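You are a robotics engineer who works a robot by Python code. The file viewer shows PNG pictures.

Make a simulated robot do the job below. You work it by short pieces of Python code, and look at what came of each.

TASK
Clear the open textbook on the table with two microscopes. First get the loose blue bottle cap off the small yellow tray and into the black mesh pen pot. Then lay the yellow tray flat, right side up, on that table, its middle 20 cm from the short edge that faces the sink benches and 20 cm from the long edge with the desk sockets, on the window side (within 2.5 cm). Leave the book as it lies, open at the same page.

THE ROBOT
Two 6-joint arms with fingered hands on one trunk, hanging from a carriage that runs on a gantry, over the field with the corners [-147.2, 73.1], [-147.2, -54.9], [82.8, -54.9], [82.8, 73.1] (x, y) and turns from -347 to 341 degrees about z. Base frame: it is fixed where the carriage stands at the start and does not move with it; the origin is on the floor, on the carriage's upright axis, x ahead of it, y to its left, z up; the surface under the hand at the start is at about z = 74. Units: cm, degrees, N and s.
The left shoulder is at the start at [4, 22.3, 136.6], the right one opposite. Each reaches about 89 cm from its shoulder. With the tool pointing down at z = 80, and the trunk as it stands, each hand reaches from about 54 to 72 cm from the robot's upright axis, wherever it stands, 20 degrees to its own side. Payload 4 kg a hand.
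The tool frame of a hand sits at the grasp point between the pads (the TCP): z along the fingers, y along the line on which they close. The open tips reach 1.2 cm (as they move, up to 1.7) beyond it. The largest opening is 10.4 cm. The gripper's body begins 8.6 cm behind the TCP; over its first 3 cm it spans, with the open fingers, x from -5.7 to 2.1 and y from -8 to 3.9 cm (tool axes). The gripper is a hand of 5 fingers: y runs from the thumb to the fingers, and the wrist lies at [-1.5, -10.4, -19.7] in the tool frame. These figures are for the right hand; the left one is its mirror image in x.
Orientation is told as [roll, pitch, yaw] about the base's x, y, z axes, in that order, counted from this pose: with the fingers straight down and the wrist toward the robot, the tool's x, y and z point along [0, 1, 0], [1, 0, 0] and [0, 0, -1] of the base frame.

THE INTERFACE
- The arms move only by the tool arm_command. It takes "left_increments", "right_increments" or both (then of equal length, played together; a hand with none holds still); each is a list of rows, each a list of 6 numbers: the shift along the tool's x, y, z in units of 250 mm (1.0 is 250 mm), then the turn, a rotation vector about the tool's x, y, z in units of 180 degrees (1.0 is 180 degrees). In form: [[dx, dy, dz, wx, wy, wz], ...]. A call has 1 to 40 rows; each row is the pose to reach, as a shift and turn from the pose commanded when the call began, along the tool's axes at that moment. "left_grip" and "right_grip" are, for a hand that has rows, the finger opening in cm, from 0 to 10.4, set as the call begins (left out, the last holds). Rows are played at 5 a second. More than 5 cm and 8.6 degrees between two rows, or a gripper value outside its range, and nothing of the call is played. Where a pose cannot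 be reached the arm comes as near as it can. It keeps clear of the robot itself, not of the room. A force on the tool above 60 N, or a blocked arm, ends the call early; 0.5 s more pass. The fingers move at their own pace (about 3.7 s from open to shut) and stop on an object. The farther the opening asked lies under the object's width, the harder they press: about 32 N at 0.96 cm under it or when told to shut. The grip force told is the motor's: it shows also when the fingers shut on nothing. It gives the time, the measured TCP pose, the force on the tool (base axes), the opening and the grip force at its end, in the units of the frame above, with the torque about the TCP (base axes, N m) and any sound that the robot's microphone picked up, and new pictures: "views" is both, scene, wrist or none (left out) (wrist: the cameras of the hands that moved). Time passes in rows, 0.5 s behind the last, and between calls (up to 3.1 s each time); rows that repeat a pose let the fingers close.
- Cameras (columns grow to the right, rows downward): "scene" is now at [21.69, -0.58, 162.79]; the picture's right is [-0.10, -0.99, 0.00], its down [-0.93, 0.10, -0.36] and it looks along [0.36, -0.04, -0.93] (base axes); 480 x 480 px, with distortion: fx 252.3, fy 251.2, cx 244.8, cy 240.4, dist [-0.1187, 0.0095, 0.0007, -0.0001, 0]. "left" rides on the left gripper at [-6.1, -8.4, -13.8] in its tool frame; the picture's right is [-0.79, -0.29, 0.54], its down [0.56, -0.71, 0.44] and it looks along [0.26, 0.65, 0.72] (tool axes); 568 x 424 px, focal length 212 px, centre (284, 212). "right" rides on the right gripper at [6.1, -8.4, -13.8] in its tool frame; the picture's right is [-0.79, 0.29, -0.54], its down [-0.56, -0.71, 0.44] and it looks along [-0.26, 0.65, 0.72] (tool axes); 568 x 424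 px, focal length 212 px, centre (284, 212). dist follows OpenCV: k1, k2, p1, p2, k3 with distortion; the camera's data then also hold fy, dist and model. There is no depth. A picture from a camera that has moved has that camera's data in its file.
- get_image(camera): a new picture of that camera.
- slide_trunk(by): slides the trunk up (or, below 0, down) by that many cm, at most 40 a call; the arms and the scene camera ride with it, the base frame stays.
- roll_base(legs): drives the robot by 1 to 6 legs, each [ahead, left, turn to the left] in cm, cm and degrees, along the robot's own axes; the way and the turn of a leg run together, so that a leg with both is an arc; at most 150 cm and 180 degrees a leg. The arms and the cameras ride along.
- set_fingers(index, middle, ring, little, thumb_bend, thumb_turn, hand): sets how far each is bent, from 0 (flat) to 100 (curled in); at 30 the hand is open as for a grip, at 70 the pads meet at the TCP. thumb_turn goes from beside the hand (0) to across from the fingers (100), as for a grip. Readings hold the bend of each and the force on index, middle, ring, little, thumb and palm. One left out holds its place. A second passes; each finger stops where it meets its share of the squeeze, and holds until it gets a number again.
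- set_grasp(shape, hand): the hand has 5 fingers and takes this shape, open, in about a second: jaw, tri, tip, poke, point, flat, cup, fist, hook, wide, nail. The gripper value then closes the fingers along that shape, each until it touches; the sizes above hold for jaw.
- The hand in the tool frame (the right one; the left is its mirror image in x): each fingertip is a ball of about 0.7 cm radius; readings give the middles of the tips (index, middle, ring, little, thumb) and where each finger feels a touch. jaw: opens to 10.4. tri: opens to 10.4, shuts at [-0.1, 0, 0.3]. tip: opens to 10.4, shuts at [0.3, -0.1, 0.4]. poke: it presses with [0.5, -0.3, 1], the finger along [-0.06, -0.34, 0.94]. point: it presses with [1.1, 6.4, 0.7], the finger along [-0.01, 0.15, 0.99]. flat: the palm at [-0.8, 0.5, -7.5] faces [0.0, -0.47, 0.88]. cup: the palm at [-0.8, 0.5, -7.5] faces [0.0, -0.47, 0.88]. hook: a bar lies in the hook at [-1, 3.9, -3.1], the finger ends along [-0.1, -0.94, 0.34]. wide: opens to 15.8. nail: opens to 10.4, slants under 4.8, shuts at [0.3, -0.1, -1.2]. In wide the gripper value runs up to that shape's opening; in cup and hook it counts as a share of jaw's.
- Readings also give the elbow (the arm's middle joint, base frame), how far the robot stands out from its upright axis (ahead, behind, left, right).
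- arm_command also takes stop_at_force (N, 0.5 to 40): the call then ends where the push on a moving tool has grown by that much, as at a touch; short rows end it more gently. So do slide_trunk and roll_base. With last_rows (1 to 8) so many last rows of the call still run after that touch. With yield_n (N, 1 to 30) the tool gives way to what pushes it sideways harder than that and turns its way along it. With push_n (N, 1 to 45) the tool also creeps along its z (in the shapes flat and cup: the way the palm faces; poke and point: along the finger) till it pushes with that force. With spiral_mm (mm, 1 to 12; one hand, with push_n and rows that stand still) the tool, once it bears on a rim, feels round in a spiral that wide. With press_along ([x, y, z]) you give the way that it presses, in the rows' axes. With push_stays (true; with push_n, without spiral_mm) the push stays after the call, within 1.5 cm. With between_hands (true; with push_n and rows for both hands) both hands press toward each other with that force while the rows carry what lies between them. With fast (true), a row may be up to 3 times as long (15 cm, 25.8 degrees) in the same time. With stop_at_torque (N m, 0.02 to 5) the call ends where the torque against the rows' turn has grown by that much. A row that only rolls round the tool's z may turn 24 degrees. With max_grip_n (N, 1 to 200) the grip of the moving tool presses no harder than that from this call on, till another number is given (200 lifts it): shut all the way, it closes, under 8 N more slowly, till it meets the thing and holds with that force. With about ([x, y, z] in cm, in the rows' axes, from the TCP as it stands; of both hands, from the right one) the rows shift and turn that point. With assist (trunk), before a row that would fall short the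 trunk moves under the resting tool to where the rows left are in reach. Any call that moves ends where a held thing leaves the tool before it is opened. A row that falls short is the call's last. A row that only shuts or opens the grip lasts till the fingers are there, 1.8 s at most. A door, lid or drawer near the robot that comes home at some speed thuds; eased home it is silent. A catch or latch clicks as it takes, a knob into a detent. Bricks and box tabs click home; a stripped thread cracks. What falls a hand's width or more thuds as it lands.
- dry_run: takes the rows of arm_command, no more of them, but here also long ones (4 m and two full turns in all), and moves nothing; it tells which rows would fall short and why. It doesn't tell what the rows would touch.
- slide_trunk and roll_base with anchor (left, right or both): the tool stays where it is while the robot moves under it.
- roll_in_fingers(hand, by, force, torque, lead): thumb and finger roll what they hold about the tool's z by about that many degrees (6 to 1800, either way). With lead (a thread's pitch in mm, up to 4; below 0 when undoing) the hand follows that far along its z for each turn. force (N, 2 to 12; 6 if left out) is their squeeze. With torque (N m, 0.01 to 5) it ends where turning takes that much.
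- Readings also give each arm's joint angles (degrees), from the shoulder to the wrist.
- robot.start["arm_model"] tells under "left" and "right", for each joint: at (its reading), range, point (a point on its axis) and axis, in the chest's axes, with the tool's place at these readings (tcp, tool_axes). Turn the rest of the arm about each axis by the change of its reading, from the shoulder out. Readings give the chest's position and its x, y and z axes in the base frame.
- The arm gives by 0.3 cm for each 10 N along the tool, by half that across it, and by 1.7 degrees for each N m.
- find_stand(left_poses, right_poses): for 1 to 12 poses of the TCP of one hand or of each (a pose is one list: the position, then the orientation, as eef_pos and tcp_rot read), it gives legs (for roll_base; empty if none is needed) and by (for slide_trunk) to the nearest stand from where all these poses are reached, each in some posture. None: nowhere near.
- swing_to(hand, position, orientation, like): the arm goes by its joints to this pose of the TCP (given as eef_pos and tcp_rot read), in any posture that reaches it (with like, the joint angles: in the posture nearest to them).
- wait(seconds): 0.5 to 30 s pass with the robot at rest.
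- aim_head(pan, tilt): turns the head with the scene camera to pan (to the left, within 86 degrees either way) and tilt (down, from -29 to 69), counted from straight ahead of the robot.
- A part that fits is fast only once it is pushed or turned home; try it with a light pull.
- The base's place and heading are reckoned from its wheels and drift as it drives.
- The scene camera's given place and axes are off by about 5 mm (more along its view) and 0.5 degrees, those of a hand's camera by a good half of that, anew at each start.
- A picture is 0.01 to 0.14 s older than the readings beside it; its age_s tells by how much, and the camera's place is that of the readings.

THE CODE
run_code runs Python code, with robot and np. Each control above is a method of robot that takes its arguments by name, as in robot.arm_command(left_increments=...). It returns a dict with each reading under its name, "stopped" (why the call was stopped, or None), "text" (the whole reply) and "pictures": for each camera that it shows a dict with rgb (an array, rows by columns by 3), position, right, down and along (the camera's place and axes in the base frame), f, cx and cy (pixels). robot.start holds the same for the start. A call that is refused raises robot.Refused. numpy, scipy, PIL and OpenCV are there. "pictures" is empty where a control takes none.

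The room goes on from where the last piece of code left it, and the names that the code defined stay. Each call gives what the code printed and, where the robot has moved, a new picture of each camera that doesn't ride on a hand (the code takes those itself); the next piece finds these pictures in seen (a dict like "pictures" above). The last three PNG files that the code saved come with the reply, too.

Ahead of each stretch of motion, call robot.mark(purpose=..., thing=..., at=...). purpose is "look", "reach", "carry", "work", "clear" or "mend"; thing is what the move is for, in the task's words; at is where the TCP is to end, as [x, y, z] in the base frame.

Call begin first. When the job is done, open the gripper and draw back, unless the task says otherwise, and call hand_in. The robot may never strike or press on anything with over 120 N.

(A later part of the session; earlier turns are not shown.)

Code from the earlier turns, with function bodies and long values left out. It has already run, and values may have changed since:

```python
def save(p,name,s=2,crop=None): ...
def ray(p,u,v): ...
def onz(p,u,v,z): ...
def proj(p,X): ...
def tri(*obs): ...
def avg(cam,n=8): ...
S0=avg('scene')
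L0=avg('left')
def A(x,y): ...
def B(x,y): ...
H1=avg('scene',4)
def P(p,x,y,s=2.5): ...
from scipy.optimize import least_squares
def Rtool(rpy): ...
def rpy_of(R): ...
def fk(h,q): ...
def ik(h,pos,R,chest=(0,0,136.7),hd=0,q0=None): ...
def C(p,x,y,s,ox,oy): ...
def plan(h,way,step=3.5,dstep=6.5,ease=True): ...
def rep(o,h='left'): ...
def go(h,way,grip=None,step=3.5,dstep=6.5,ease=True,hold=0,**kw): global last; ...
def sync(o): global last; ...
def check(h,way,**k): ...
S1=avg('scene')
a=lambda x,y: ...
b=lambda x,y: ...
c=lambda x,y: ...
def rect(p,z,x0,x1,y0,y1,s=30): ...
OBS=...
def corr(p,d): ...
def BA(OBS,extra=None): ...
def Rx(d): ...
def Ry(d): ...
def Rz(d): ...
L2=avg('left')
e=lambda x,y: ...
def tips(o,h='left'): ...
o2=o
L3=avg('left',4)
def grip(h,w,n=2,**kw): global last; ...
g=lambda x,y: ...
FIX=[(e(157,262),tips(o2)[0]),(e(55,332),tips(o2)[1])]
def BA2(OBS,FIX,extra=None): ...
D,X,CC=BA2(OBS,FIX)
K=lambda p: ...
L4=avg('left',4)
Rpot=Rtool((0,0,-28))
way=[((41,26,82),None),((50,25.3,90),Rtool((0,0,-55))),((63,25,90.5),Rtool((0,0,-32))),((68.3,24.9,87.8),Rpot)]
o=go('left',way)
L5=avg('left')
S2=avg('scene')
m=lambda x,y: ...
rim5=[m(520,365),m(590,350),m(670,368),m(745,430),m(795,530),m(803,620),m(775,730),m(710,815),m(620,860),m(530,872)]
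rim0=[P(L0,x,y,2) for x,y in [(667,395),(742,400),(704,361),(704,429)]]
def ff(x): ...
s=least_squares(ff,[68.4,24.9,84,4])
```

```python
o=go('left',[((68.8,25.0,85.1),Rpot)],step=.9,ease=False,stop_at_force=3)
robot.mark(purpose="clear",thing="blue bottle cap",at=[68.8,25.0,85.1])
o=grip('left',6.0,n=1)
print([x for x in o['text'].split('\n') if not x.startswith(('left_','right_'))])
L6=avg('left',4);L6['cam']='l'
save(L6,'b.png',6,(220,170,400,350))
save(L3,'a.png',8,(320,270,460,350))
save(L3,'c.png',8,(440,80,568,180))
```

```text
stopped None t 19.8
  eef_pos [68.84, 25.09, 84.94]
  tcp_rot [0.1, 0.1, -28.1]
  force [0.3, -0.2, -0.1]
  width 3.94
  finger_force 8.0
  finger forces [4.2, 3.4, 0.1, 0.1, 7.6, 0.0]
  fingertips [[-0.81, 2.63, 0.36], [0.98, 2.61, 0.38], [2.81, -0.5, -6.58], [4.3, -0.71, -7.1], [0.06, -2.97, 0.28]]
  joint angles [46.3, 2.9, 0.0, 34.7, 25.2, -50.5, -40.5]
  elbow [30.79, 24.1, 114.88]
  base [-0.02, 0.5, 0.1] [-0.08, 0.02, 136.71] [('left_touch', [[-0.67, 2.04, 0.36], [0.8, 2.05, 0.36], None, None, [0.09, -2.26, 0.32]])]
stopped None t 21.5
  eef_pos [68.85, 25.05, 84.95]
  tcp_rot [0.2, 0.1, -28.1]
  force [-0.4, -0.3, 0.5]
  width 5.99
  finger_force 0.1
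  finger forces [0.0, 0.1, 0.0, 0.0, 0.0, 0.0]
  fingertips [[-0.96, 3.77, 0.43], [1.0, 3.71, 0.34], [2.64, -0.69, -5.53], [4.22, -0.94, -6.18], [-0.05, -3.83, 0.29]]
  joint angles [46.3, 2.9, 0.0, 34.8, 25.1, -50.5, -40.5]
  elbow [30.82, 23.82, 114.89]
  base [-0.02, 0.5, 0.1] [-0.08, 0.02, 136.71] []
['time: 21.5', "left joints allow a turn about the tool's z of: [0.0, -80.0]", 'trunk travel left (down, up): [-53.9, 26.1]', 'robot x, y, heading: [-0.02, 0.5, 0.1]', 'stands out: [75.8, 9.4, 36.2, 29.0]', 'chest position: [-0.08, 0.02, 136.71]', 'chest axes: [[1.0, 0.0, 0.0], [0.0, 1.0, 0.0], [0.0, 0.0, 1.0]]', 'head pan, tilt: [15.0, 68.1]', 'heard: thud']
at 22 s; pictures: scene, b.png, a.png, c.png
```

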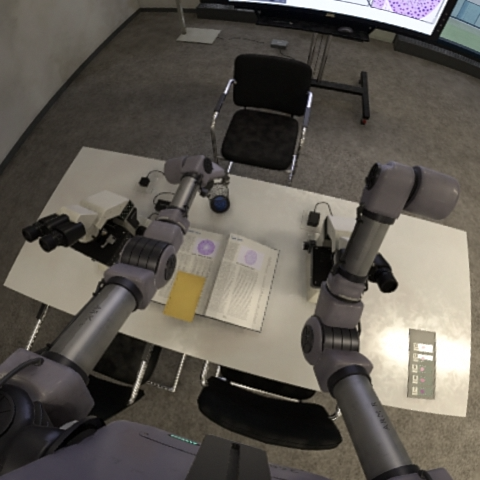

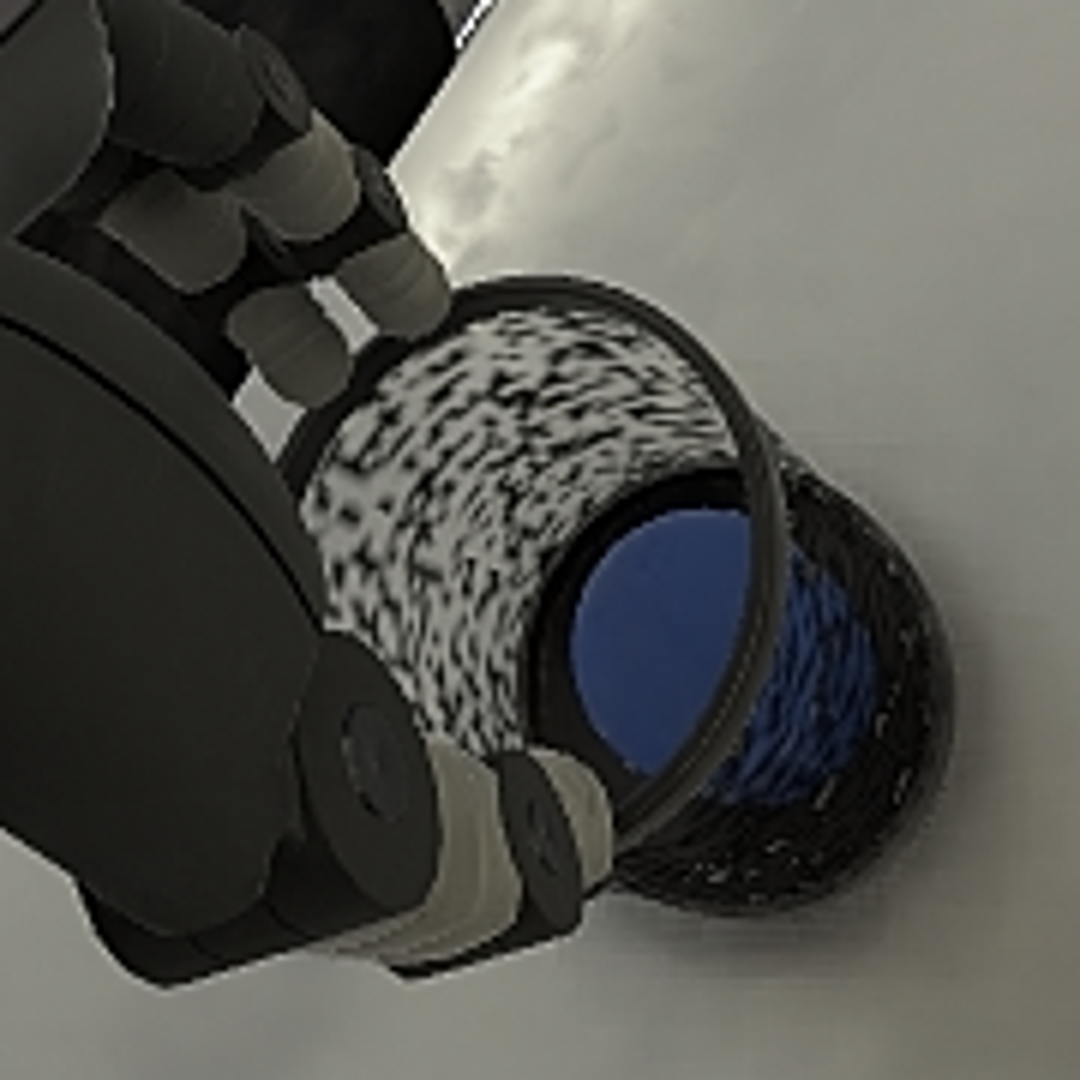

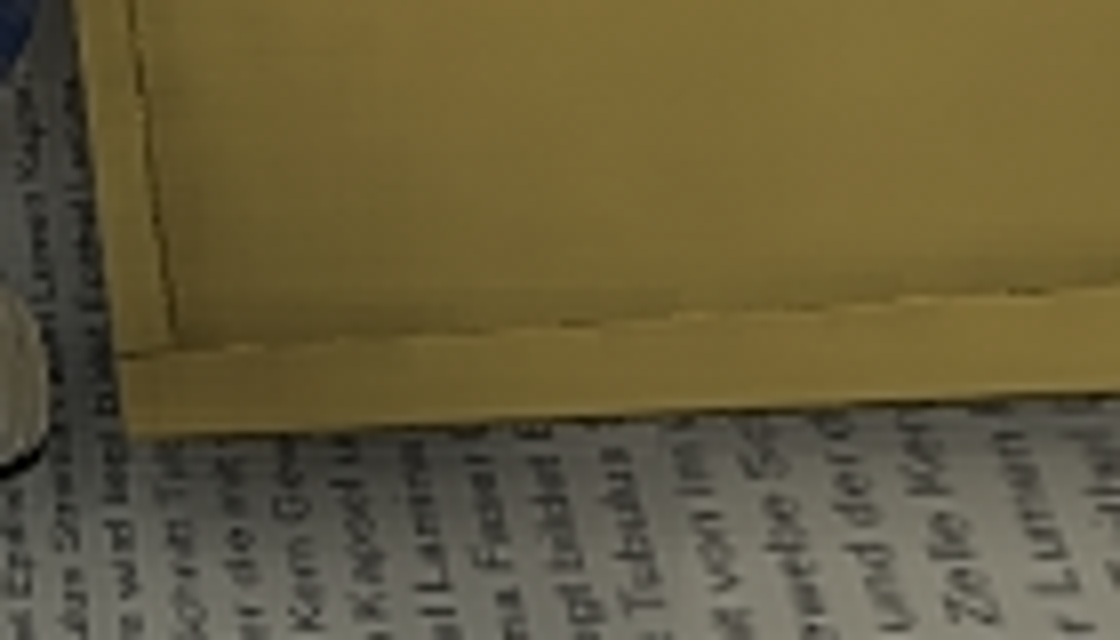

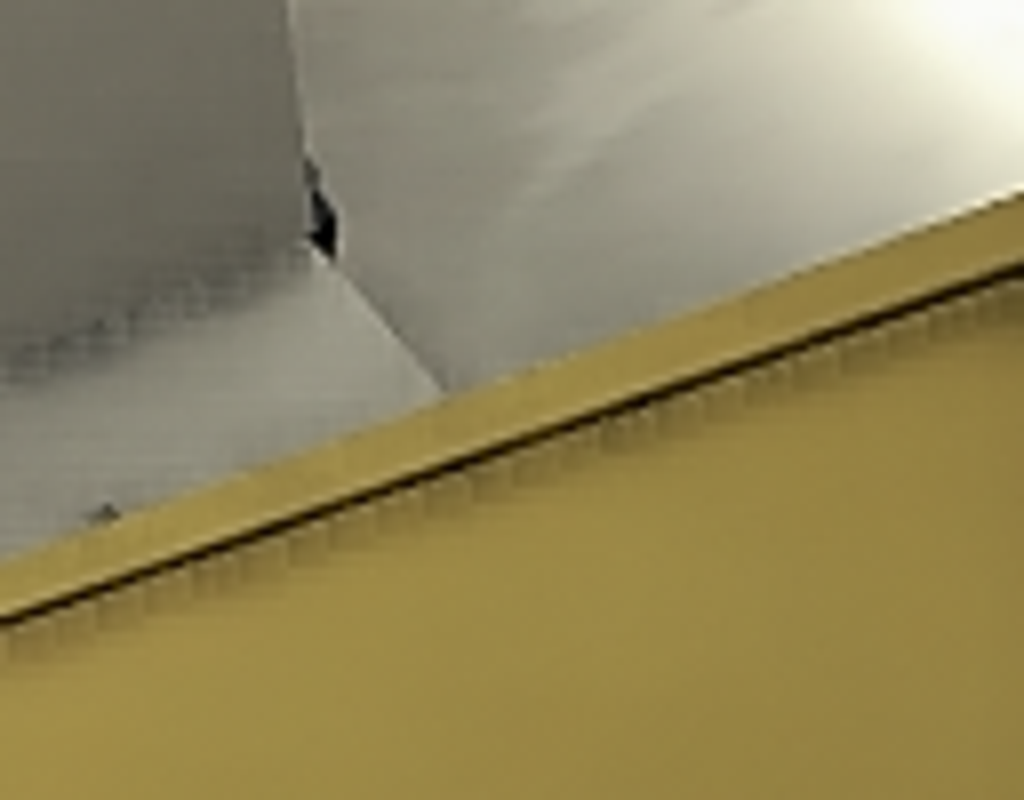

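```python
Rtr=Rx(-1.5)@Rtool((0,0,-90))
way=[((67.5,24.8,88.5),None),((55,23,92),Rtool((0,0,-48))),((36,23,89),Rtool((0,0,-78))),((24.1,25.4,81.5),Rtr)]
check('left',way+[((24.1,25.4,77.3),None)])
```

```text
[68.5 25.  86.3] [ 44.   3.   0.  41.  24. -54. -38.] 0.0 elb [ 30.  24. 114.] wr [ 60.  31. 106.] ax [ 0.07 -0.93  0.37]
[67.6 24.8 88.4] [ 40.   3.   0.  52.  22. -60. -35.] 0.0 elb [ 28.  24. 112.] wr [ 59.  31. 108.] ax [ 0.02 -0.94  0.34]
[65.4 24.4 89.9] [ 35.   3.   0.  63.  24. -68. -37.] 0.0 elb [ 26.  24. 110.] wr [ 57.  31. 110.] ax [-0.02 -0.93  0.36]
[62.  23.8 91. ] [ 30.   4.   0.  74.  27. -75. -39.] 0.0 elb [ 24.  25. 108.] wr [ 55.  31. 111.] ax [-0.08 -0.92  0.38]
[58.3 23.2 91.8] [ 24.   5.   0.  85.  30. -81. -41.] 0.0 elb [ 21.  25. 107.] wr [ 52.  31. 111.] ax [-0.13 -0.91  0.4 ]
[54.7 23.  92. ] [ 19.   6.   0.  93.  33. -86. -44.] 0.0 elb [ 18.  26. 105.] wr [ 49.  32. 112.] ax [-0.17 -0.89  0.42]
[51.4 23.  91.9] [ 15.   8.   0.  99.  37. -89. -47.] 0.0 elb [ 16.  27. 105.] wr [ 46.  32. 112.] ax [-0.21 -0.87  0.44]
[47.9 23.  91.5] [ 10.  10.   0. 104.  41. -92. -49.] 0.0 elb [ 13.  28. 104.] wr [ 44.  33. 111.] ax [-0.25 -0.85  0.46]
[44.5 23.  90.9] [  6.  12.   0. 109.  44. -93. -52.] 0.0 elb [ 10.  29. 103.] wr [ 41.  33. 111.] ax [-0.28 -0.83  0.48]
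[41.1 23.  90.3] [  1.  14.   0. 113.  48. -95. -56.] 0.0 elb [  8.  30. 103.] wr [ 39.  33. 110.] ax [-0.3  -0.81  0.5 ]
[37.8 23.  89.5] [ -3.  15.   0. 117.  50. -95. -59.] 0.0 elb [  5.  31. 103.] wr [ 37.  33. 109.] ax [-0.31 -0.8   0.52]
[34.6 23.1 88.6] [ -8.  17.   0. 119.  53. -95. -63.] 0.0 elb [  2.  32. 104.] wr [ 34.  34. 108.] ax [-0.32 -0.78  0.54]
[30.9 23.6 87.3] [-14.  20.   0. 122.  56. -92. -66.] 0.0 elb [ -1.  34. 105.] wr [ 31.  34. 107.] ax [-0.31 -0.77  0.56]
[27.3 24.5 85.5] [-20.  24.   0. 123.  58. -87. -70.] 0.0 elb [ -4.  36. 106.] wr [ 28.  35. 105.] ax [-0.27 -0.77  0.58]
[24.8 25.2 83.3] [-24.  25.   0. 121.  60. -85. -76.] 0.0 elb [ -6.  37. 107.] wr [ 26.  36. 103.] ax [-0.22 -0.77  0.6 ]
[24.1 25.4 80.9] [-23.  23.   0. 116.  59. -85. -82.] 0.0 elb [ -6.  36. 106.] wr [ 26.  36. 100.] ax [-0.15 -0.77  0.62]
[24.1 25.4 78.5] [-22.  21.   0. 112.  57. -84. -85.] 0.0 elb [ -6.  34. 106.] wr [26. 36. 98.] ax [-0.08 -0.78  0.62]
[24.1 25.4 77.3] [-22.  20.   0. 109.  57. -83. -87.] 0.0 elb [ -5.  34. 105.] wr [26. 36. 97.] ax [-0.04 -0.78  0.62]
every row is in reach
left fingertips at the last pose, as now bent (base frame): [[23.2, 21.7, 77.0], [25.1, 21.7, 77.0], [26.7, 26.2, 82.9], [28.3, 26.5, 83.5], [24.1, 29.2, 76.9]]
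at 22 s; pictures: scene
```

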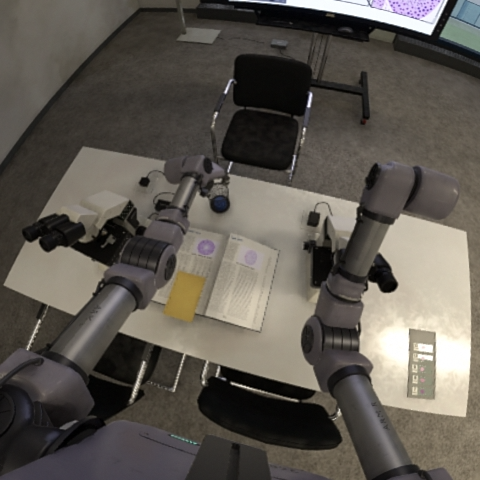

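```python
ch=tri(P(K(S0),350,170),P(K(L0),473,207,2));print('chair back',ch)
print(tri(P(K(H1),318,828),P(K(S1),7,918)))
assert ch[0][2]<93
robot.mark(purpose="reach",thing="yellow tray",at=[24.1,25.4,77.4])
o=go('left',way,grip=10.4)
L7=avg('left');L7['cam']='l';o7=o
save(L7,'a.png',2.5);save(L7,'b.png',6,(230,170,400,360))
```

```text
chair back (array([159.37,  42.55,  81.17]), [0.060239706694131055, 0.06023970669415062])
(array([-14.72,  83.13,  75.8 ]), [0.01918616214953028, 0.019186162149526564])
stopped None t 25.4
  eef_pos [24.11, 25.3, 81.55]
  tcp_rot [0.1, -1.7, -90.0]
  force [-0.1, -0.5, 0.1]
  width 9.79
  finger_force 0.0
  finger forces [0.1, 0.0, 0.1, 0.0, 0.0, 0.0]
  fingertips [[-1.09, 5.7, 0.28], [1.02, 5.9, 0.43], [2.64, -0.69, -5.53], [4.21, -0.87, -6.18], [0.04, -5.9, 0.23]]
  joint angles [-24.0, 24.1, 0.0, 117.8, 60.0, -84.4, -80.5]
  elbow [-5.67, 36.28, 106.84]
  base [-0.02, 0.5, 0.1] [-0.08, 0.03, 136.71] []
at 25 s; pictures: scene, a.png, b.png
```

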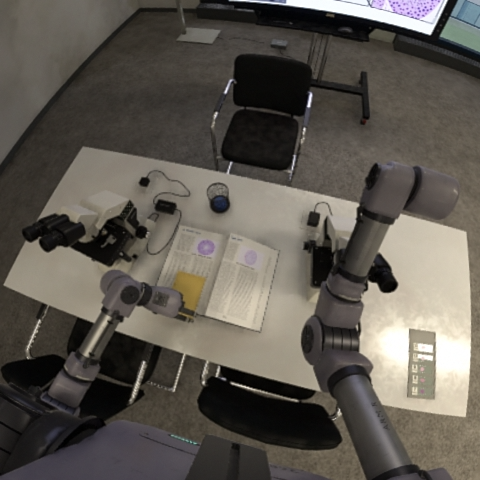

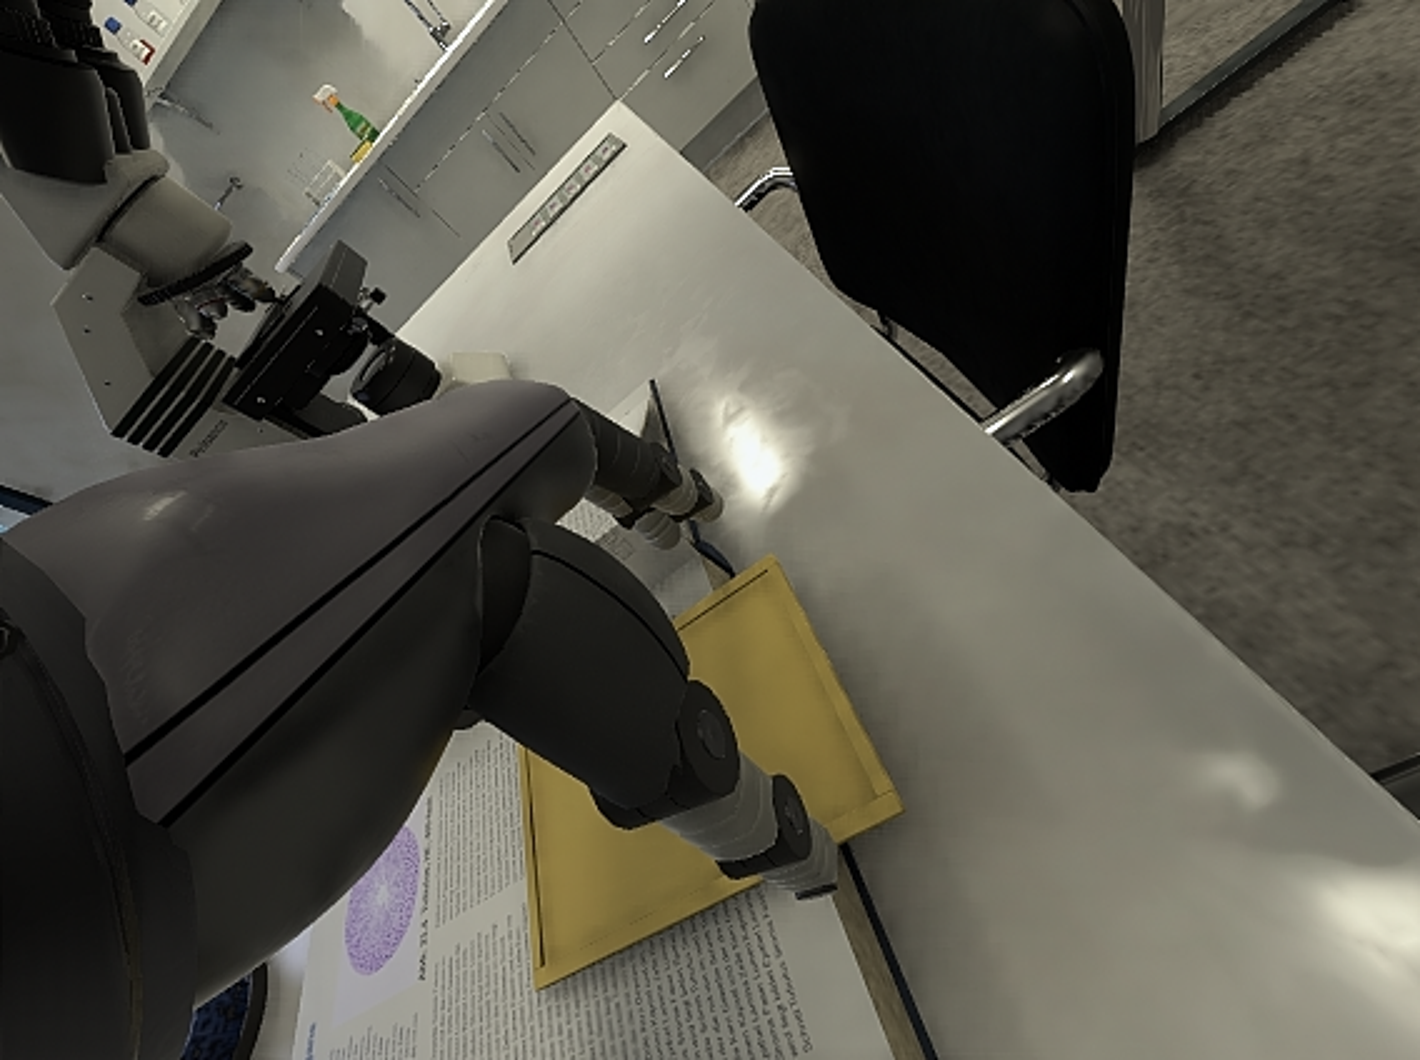

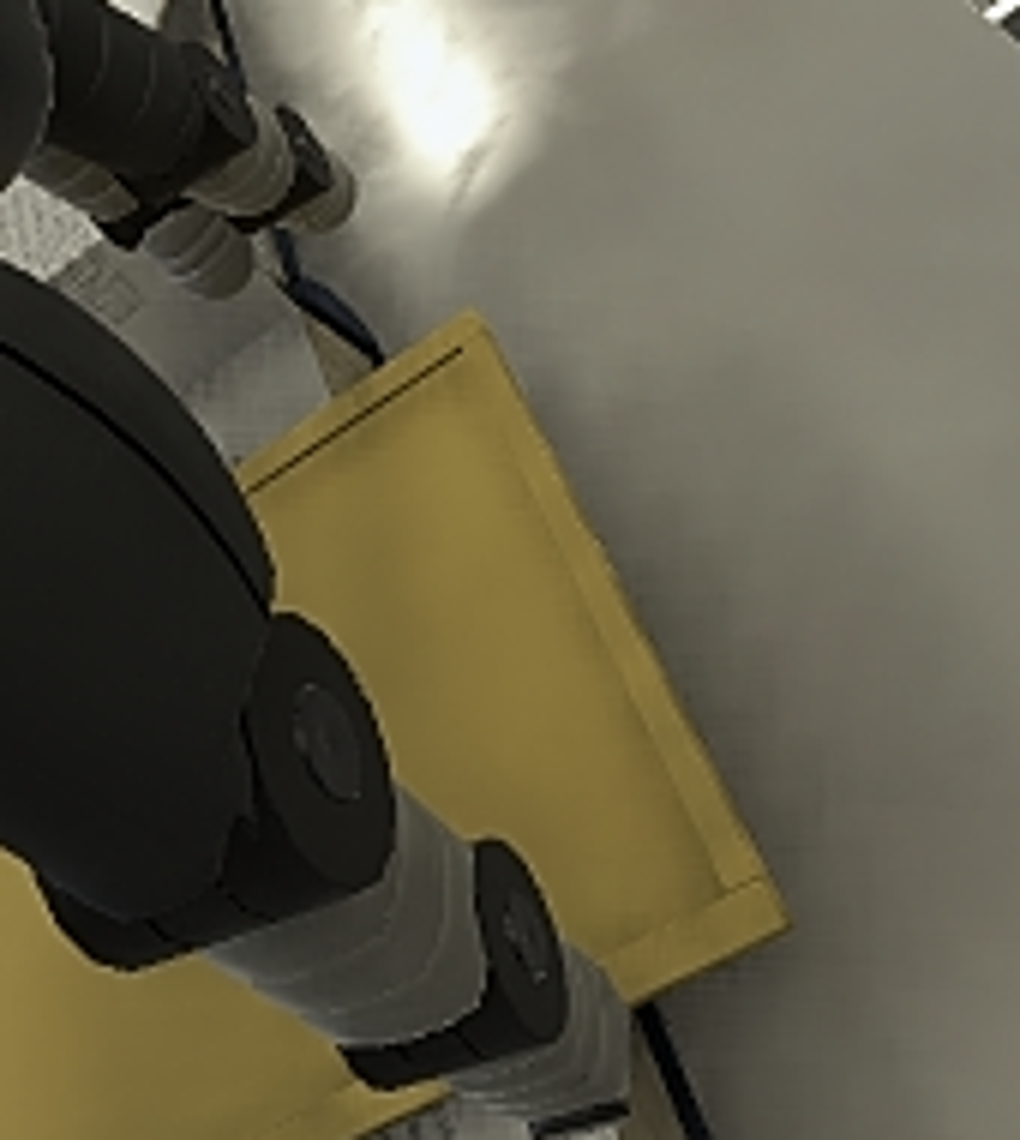

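```python
print(o['left_bend'])
o=robot.set_fingers(index=23,middle=23,thumb_bend=23,hand='left');last=o;rep(o);print(o['left_bend'])
L8=avg('left',12);L8['cam']='l';o8=o
save(L8,'a.png',10,(245,175,345,275));save(L8,'b.png',10,(280,280,380,390));save(L8,'c.png',12,(195,360,275,420))
```

```text
[31.0, 30.0, 95.0, 96.0, 34.0, 98.0]
stopped None t 28.4
  eef_pos [24.09, 25.31, 81.54]
  tcp_rot [0.1, -1.7, -90.0]
  force [1.0, 0.4, 0.9]
  width 10.43
  finger_force 0.0
  finger forces [0.1, 0.0, 0.0, 0.0, 0.0, 0.1]
  fingertips [[-1.06, 5.37, 0.39], [0.96, 7.08, 0.14], [2.64, -0.69, -5.53], [4.21, -0.87, -6.18], [0.13, -6.48, -0.05]]
  joint angles [-24.1, 24.2, 0.0, 117.8, 60.0, -84.4, -80.5]
  elbow [-5.67, 36.28, 106.84]
  base [-0.02, 0.5, 0.1] [-0.08, 0.02, 136.71] []
[33.0, 23.0, 95.0, 96.0, 26.0, 98.0]
at 28 s; pictures: scene, a.png, b.png, c.png
```

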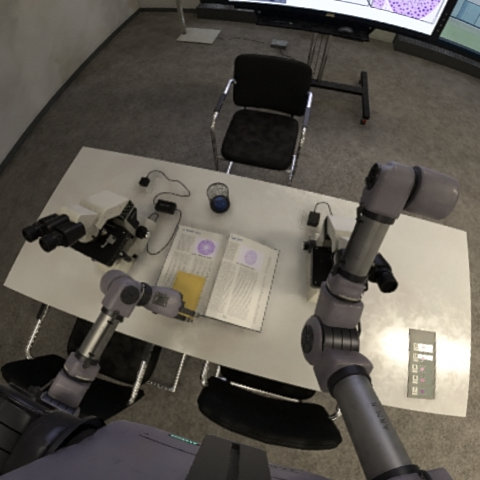

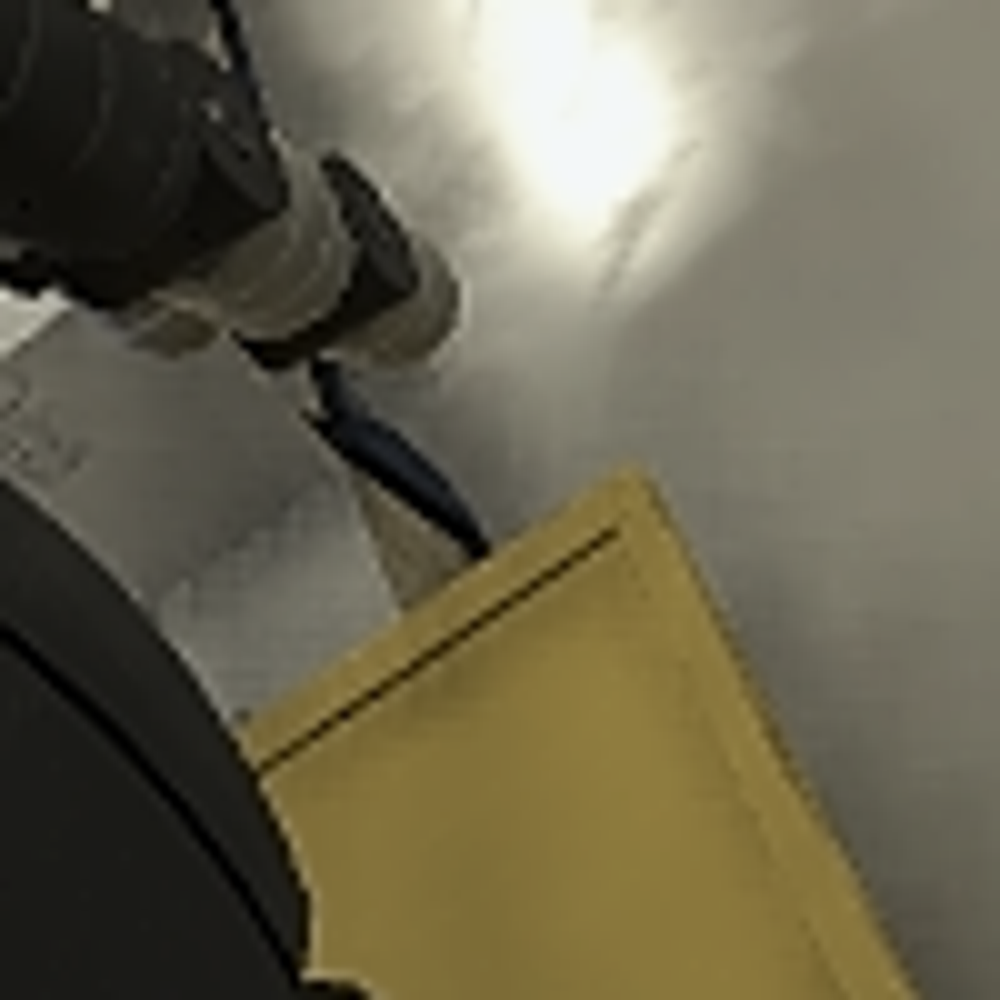

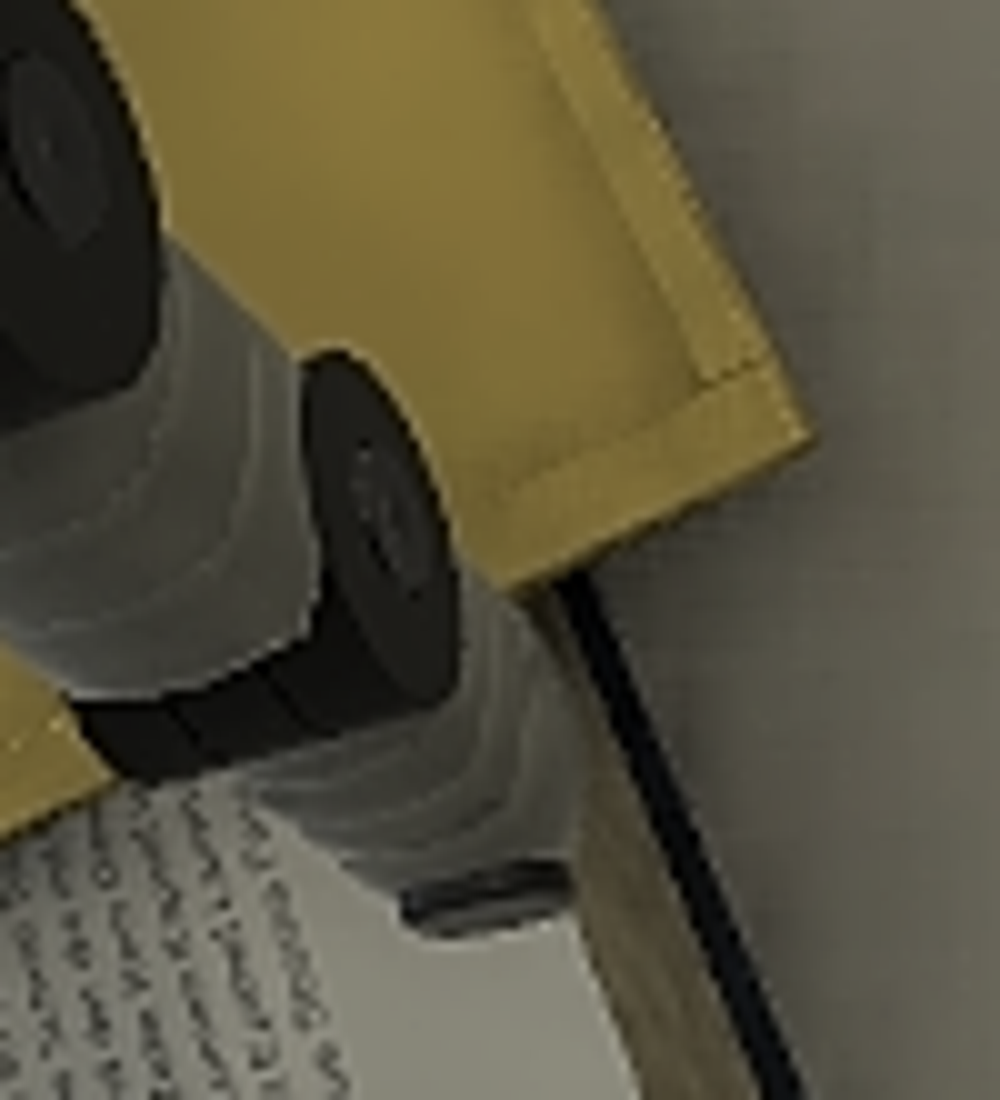

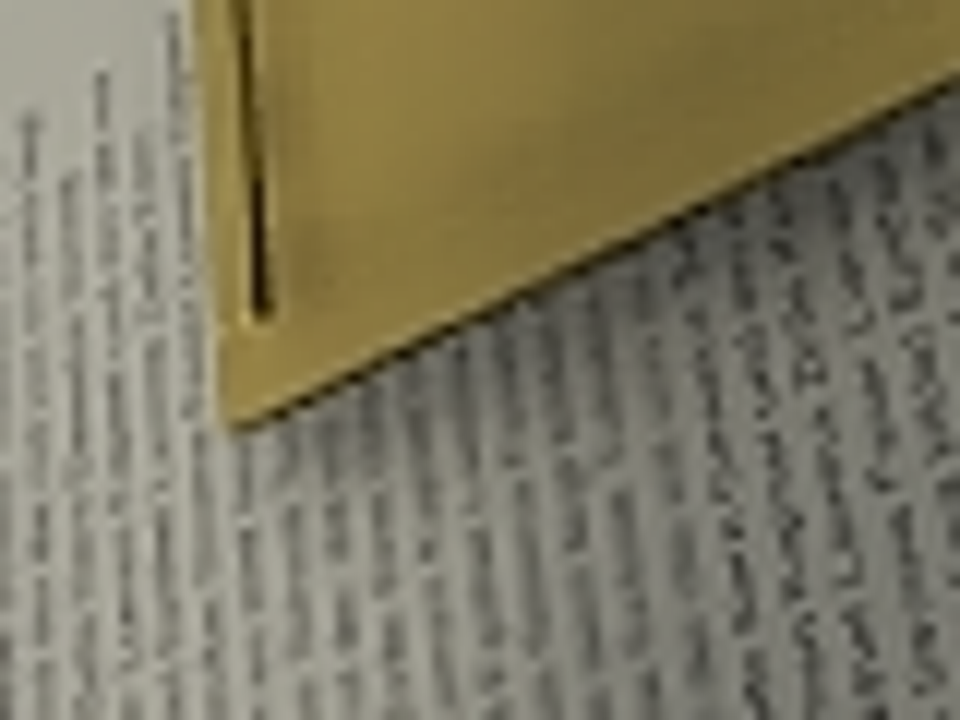

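```python
print(o8['text'])
print(robot.dry_run(left_increments=[[0]*6])['text']);print(tips(o8))
n1=lambda x,y:C(L8,x,y,10,245,175);n2=lambda x,y:C(L8,x,y,10,280,280);n3=lambda x,y:C(L8,x,y,12,195,360)
OBS['tNR'].append(n1(636,462));OBS['tNL'].append(n2(808,435));OBS['tFL'].append(n3(224,432));OBS['gut'].append(n1(348,470))
OBS['TNR'].append(P(L8,619,99));OBS['slFL'].append(P(L8,513,264));OBS['slFR'].append(P(L8,507,242));OBS['bNR'].append(P(L8,654,380))
OBS['purple'].append(P(L8,384,890))
FIX.append((n1(385,297),tips(o8)[0]))
D,X,CC=BA2(OBS,FIX)
print('page edge',onz(K(L8),*n1(400,607)[1:],77.1),onz(K(L8),*n2(580,920)[1:],76.5),onz(K(L8),*n2(640,1098)[1:],76.4))
L9=avg('left',4);save(L9,'a.png',10,(225,155,325,255))
```

```text
time: 28.4
left_eef_pos: [24.09, 25.31, 81.54]
left_tcp_rot: [0.1, -1.7, -90.0]
left_force: [1.0, 0.4, 0.9]
left_mean force: [0.12, -0.05, -0.32]
left_wrist_torque: [0.03, 0.0, 0.03]
left_width: 10.43
left_finger_force: 0.0
left_shape: fingers
left_bend: [33.0, 23.0, 95.0, 96.0, 26.0, 98.0]
left_finger forces: [0.1, 0.0, 0.0, 0.0, 0.0, 0.1]
left_fingertips: [[-1.06, 5.37, 0.39], [0.96, 7.08, 0.14], [2.64, -0.69, -5.53], [4.21, -0.87, -6.18], [0.13, -6.48, -0.05]]
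left_joint angles: [-24.1, 24.2, 0.0, 117.8, 60.0, -84.4, -80.5]
left_elbow: [-5.67, 36.28, 106.84]
right_eef_pos: [59.75, -19.43, 110.93]
right_tcp_rot: [0.1, 0.0, 0.1]
right_force: [0.4, -0.4, -0.5]
right_mean force: [-0.16, 0.09, -0.09]
right_wrist_torque: [0.01, 0.03, -0.01]
right_width: 10.36
right_finger_force: 0.2
right_shape: jaw
right_bend: [30.0, 30.0, 30.0, 30.0, 30.0, 98.0]
right_finger forces: [0.0, 0.1, 0.0, 0.0, 0.1, 0.0]
right_fingertips: [[1.08, 5.76, 0.35], [-0.96, 5.85, 0.38], [-3.11, 5.89, -0.05], [-5.52, 5.48, -1.71], [-0.01, -5.93, 0.24]]
right_joint angles: [35.0, -13.9, 0.0, 100.5, -14.0, -98.2, -2.5]
right_elbow: [25.64, -13.88, 110.75]
trunk travel left (down, up): [-53.9, 26.1]
robot x, y, heading: [-0.02, 0.5, 0.1]
stands out: [67.3, 12.3, 43.2, 29.0]
chest position: [-0.08, 0.02, 136.71]
chest axes: [[1.0, 0.0, 0.0], [0.0, 1.0, 0.0], [0.0, 0.0, 1.0]]
head pan, tilt: [15.0, 68.1]
every row is in reach
left fingertips at the last pose, as now bent (base frame): [[23.1, 20.0, 81.2], [25.1, 18.3, 81.5], [26.7, 26.2, 87.1], [28.3, 26.4, 87.7], [24.2, 31.9, 81.3]]
[[23.03 19.93 81.31]
 [25.05 18.23 81.61]
 [26.72 26.16 87.05]
 [28.29 26.36 87.7 ]
 [24.22 31.79 81.4 ]]
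[[ 0.11  0.01  0.71  0.13 -0.38  0.1 ]
 [-0.15  0.01  0.48 -0.26 -0.27  0.5 ]
 [-0.04  0.04 -0.15 -0.06 -0.07 -0.04]] rms 0.5224646736413493
cap [40.71 26.17 79.09] [1.2, 0.2, 0.7, 0.7, 0.7, 0.3, 0.5]
tFR [38.11 20.31 77.5 ] [0.1, 0.3, 0.2, 0.6, 0.8, 0.3, 0.2]
tFL [38.1  30.69 77.16] [0.3, 0.3, 0.3, 0.2, 0.7, 0.4, 0.2, 0.2]
tNR [22.57 20.34 77.46] [0.1, 0.5, 0.7, 0.1, 0.0]
tNL [22.58 30.61 76.87] [0.2, 0.3, 0.4, 0.0]
pFL [55.32 36.73 76.34] [0.1, 0.1, 0.3, 0.1]
21 [53.91 34.47 76.42] [0.3, 0.2, 0.1]
bFR [55.59 -2.1  74.44] [0.2, 0.1, 0.0, 0.4]
bNR [25.66 -2.16 74.47] [0.4, 0.9, 0.5, 0.1, 0.8]
purple [48.85 23.86 77.01] [0.5, 0.5, 0.4, 0.5]
pottop [68.29 24.9  84.07] [0.7, 0.1, 0.3, 0.5]
potbot [68.44 25.02 75.22] [0.2, 0.5, 0.4, 0.7]
TFR [ 84.64 -78.36  74.15] [0.3, 0.3, 0.1, 0.0]
TNR [ 12.61 -78.61  74.15] [0.4, 0.5, 0.1, 0.2]
TFL [ 84.2  101.01  74.15] [0.0, 0.1, 0.1]
TNL [ 12.23 100.96  74.15] [0.0, 0.1]
slFL [ 38.94 -52.68  74.43] [0.2, 0.4, 0.1, 0.3, 0.4]
slFR [ 39.65 -62.79  74.87] [0.4, 0.3, 0.2, 0.1, 0.2]
gut [25.89 17.69 77.01] [0.4, 0.4, 0.3]
ridge [25.81 15.94 80.15] [0.2, 0.2]
page edge [25.83 19.87 77.1 ] [25.84 32.66 76.5 ] [25.92 33.7  76.4 ]
at 28 s; pictures: scene, a.png
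```

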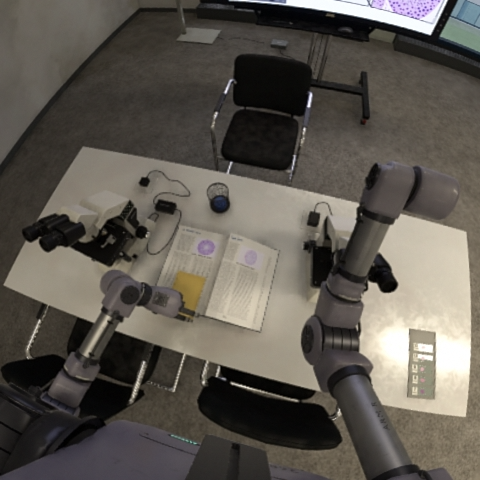

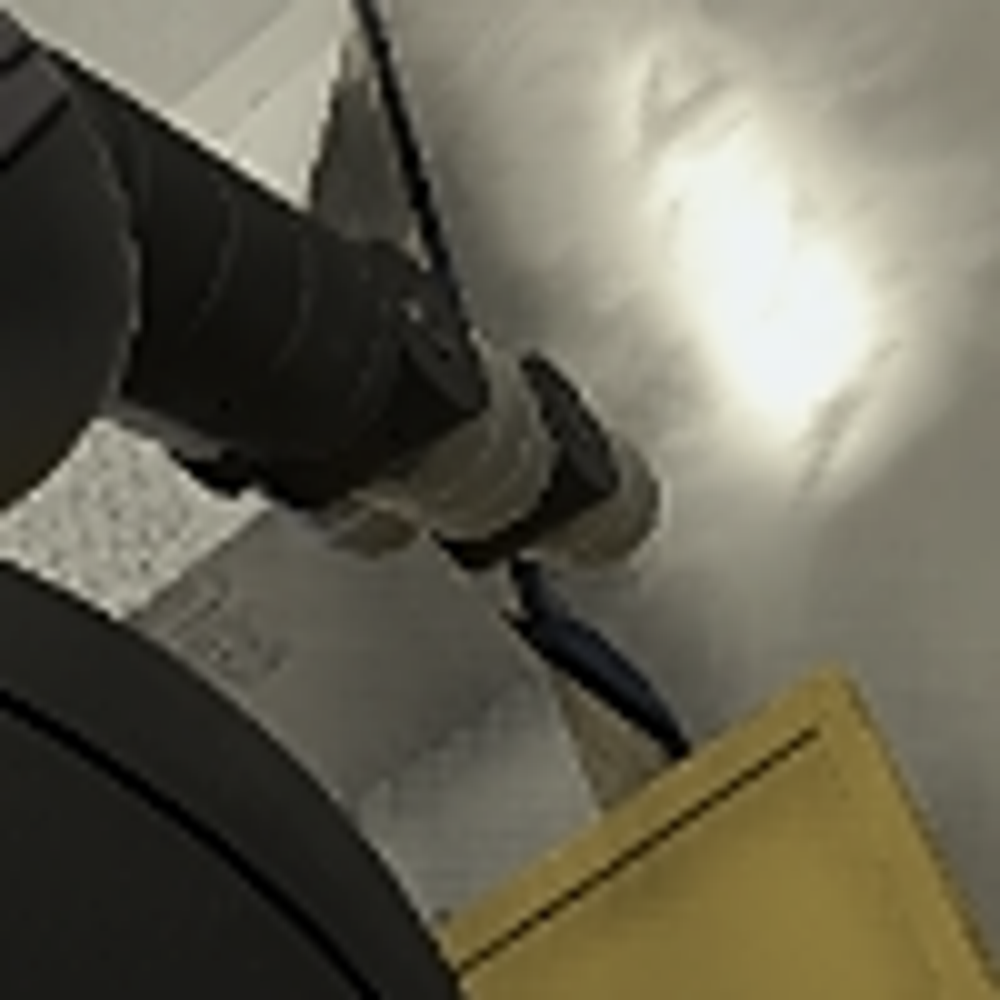

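```python
def intool(p,o,u,v,xt):
    oo,w=ray(K(p),u,v);R=Rtool(o['left_tcp_rot']);oo=R.T@(oo-np.array(o['left_eef_pos']));w=R.T@w
    return oo+w*(xt-oo[0])/w[0]
for xt in(-.7,-.9,-1.1):
    print(xt,'thumb IP @7.1',intool(L2,o2,*e(322,880)[1:],xt),'@9.8',intool(L7,o7,*C(L7,520,945,6,230,170)[1:],xt),'@wide',intool(L8,o8,*n2(386,517)[1:],xt))
    print('   thumb MCP',intool(L2,o2,*e(142,770)[1:],xt-.2),intool(L7,o7,*C(L7,328,742,6,230,170)[1:],xt-.2))
for xt in(-1.6,-1.8):
    print(xt,'index DIP @7.1',intool(L2,o2,*e(135,167)[1:],xt),'@9.8',intool(L7,o7,*C(L7,305,148,6,230,170)[1:],xt))
print(o2['left_fingertips'],o7['left_fingertips'])
```

```text
-0.7 thumb IP @7.1 [-0.7  -4.84 -1.31] @9.8 [-0.7  -5.61 -1.6 ] @wide [-0.7  -5.83 -1.55]
   thumb MCP [-0.9  -4.29 -4.44] [-0.9  -4.22 -4.3 ]
-0.9 thumb IP @7.1 [-0.9  -4.96 -1.78] @9.8 [-0.9  -5.71 -2.06] @wide [-0.9  -5.92 -2.01]
   thumb MCP [-1.1  -4.44 -4.8 ] [-1.1  -4.37 -4.67]
-1.1 thumb IP @7.1 [-1.1  -5.08 -2.24] @9.8 [-1.1  -5.81 -2.52] @wide [-1.1  -6.01 -2.47]
   thumb MCP [-1.3  -4.59 -5.16] [-1.3  -4.53 -5.04]
-1.6 index DIP @7.1 [-1.6   5.15 -0.67] @9.8 [-1.6   5.24 -0.86]
-1.8 index DIP @7.1 [-1.8   4.54 -1.26] @9.8 [-1.8   4.61 -1.45]
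[[-0.98, 4.28, 0.37], [0.99, 4.29, 0.4], [2.62, -0.74, -5.57], [4.23, -0.98, -6.2], [-0.01, -4.43, 0.25]] [[-1.09, 5.7, 0.28], [1.02, 5.9, 0.43], [2.64, -0.69, -5.53], [4.21, -0.87, -6.18], [0.04, -5.9, 0.23]]
at 28 s; pictures: none, as the robot has not moved
```

```python
o=robot.set_fingers(index=23,hand='left');last=o;rep(o);print(o['left_bend']);print(tips(o))
```

```text
stopped None t 29.3
  eef_pos [24.09, 25.31, 81.54]
  tcp_rot [0.1, -1.7, -90.0]
  force [-0.2, -0.5, 0.5]
  width 10.43
  finger_force 0.0
  finger forces [0.1, 0.0, 0.1, 0.0, 0.0, 0.0]
  fingertips [[-1.06, 5.37, 0.39], [0.96, 7.08, 0.14], [2.64, -0.69, -5.53], [4.21, -0.87, -6.18], [0.13, -6.48, -0.05]]
  joint angles [-24.1, 24.2, 0.0, 117.8, 60.0, -84.4, -80.5]
  elbow [-5.67, 36.28, 106.84]
  base [-0.02, 0.5, 0.1] [-0.08, 0.02, 136.71] []
[33.0, 23.0, 95.0, 96.0, 26.0, 98.0]
[[23.03 19.93 81.31]
 [25.05 18.23 81.61]
 [26.72 26.16 87.05]
 [28.29 26.36 87.7 ]
 [24.22 31.79 81.4 ]]
at 29 s; pictures: scene
```

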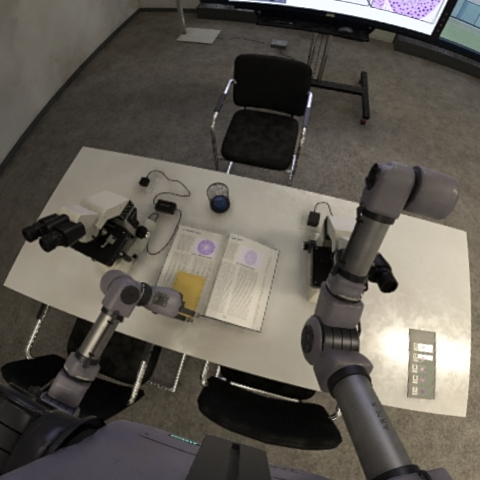

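```python
o=robot.set_fingers(index=14,thumb_bend=20,hand='left');last=o;rep(o);print(o['left_bend']);print(tips(o))
L9=avg('left',4);save(L9,'a.png',5,(215,150,400,400))
```

```text
stopped None t 30.2
  eef_pos [24.09, 25.31, 81.54]
  tcp_rot [0.1, -1.7, -90.0]
  force [0.3, -0.5, 0.2]
  width 10.71
  finger_force 0.1
  finger forces [0.0, 0.1, 0.1, 0.1, 0.0, 0.0]
  fingertips [[-1.06, 5.37, 0.39], [0.96, 7.08, 0.14], [2.64, -0.69, -5.53], [4.21, -0.87, -6.18], [0.07, -6.71, -0.2]]
  joint angles [-24.1, 24.2, 0.0, 117.8, 60.0, -84.4, -80.5]
  elbow [-5.67, 36.28, 106.84]
  base [-0.02, 0.5, 0.1] [-0.08, 0.02, 136.71] []
[32.0, 23.0, 95.0, 96.0, 17.0, 98.0]
[[23.03 19.93 81.31]
 [25.05 18.23 81.61]
 [26.72 26.16 87.05]
 [28.29 26.36 87.7 ]
 [24.16 32.02 81.54]]
at 30 s; pictures: scene, a.png
```

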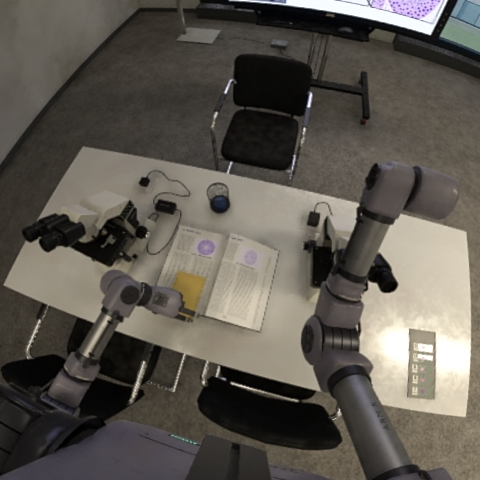

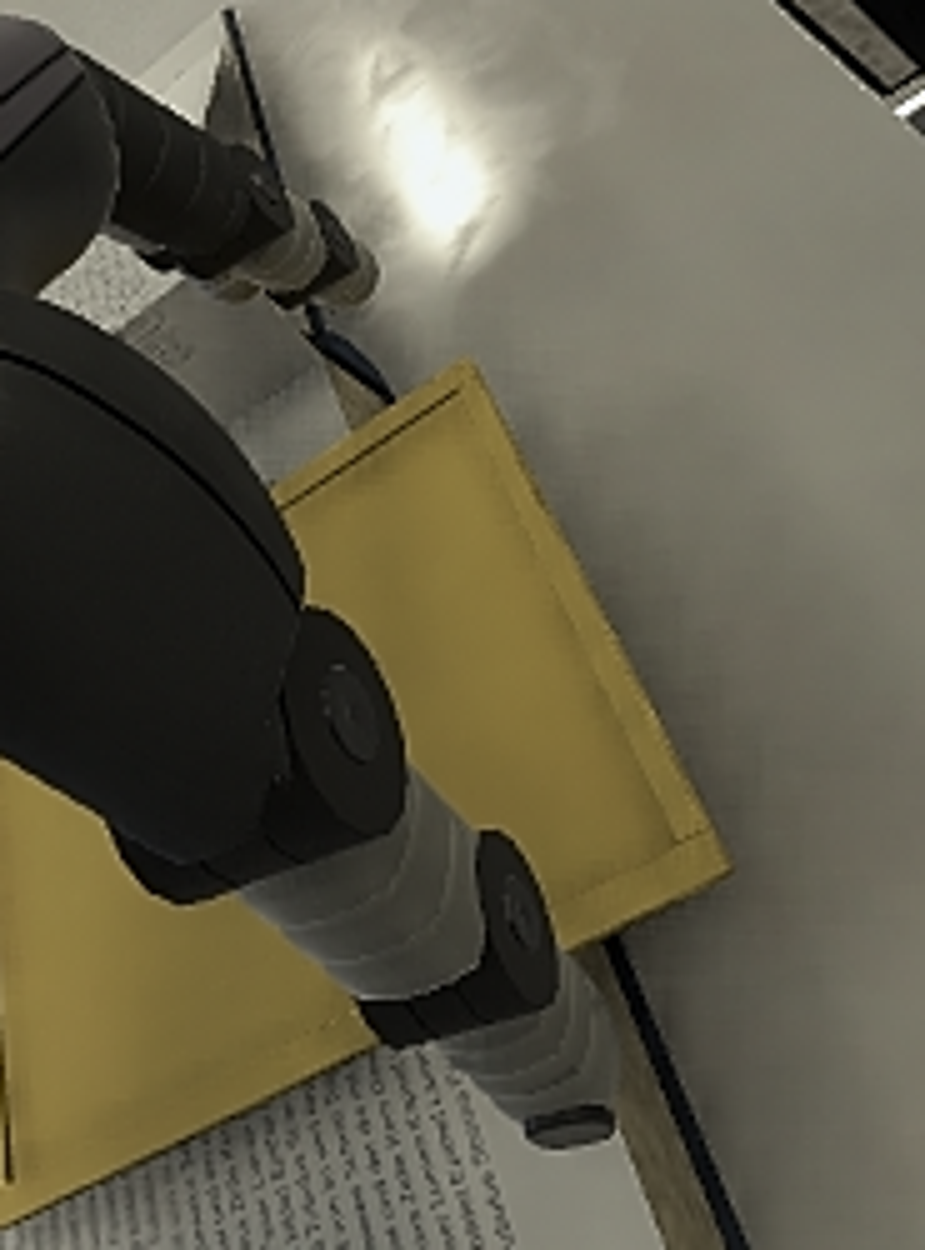

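```python
Rtr=Rx(-3.4)@Rtool((0,0,-90))
o=go('left',[((24.08,24.9,78.6),Rtr)],step=1,ease=False,stop_at_force=2.5,max_grip_n=14)
print(tips(o));o10=o
L10=avg('left',12);L10['cam']='l'
save(L10,'a.png',10,(245,160,345,260));save(L10,'b.png',10,(280,280,380,390))
print((proj(K(L10),X['tNR'])+.5-[245,160])*10,(proj(K(L10),X['tNL'])+.5-[280,280])*10)
```

```text
stopped None t 31.9
  eef_pos [24.1, 24.73, 78.64]
  tcp_rot [0.1, -3.3, -90.1]
  force [-0.6, 0.3, -1.1]
  width 13.09
  finger_force 0.0
  finger forces [0.0, 0.1, 0.0, 0.0, 0.0, 0.0]
  fingertips [[-1.31, 7.81, -0.64], [0.96, 7.08, 0.14], [2.64, -0.69, -5.53], [4.21, -0.87, -6.18], [0.07, -6.71, -0.2]]
  joint angles [-22.4, 21.2, 0.0, 111.6, 59.7, -83.5, -85.6]
  elbow [-5.51, 34.68, 105.72]
  base [-0.02, 0.5, 0.1] [-0.08, 0.01, 136.71] []
[[22.78 16.97 79.73]
 [25.05 17.65 78.91]
 [26.73 25.73 84.13]
 [28.3  25.95 84.77]
 [24.18 31.44 78.45]]
[[535.69 529.66]] [[734.85 487.23]]
at 32 s; pictures: scene, a.png, b.png
```

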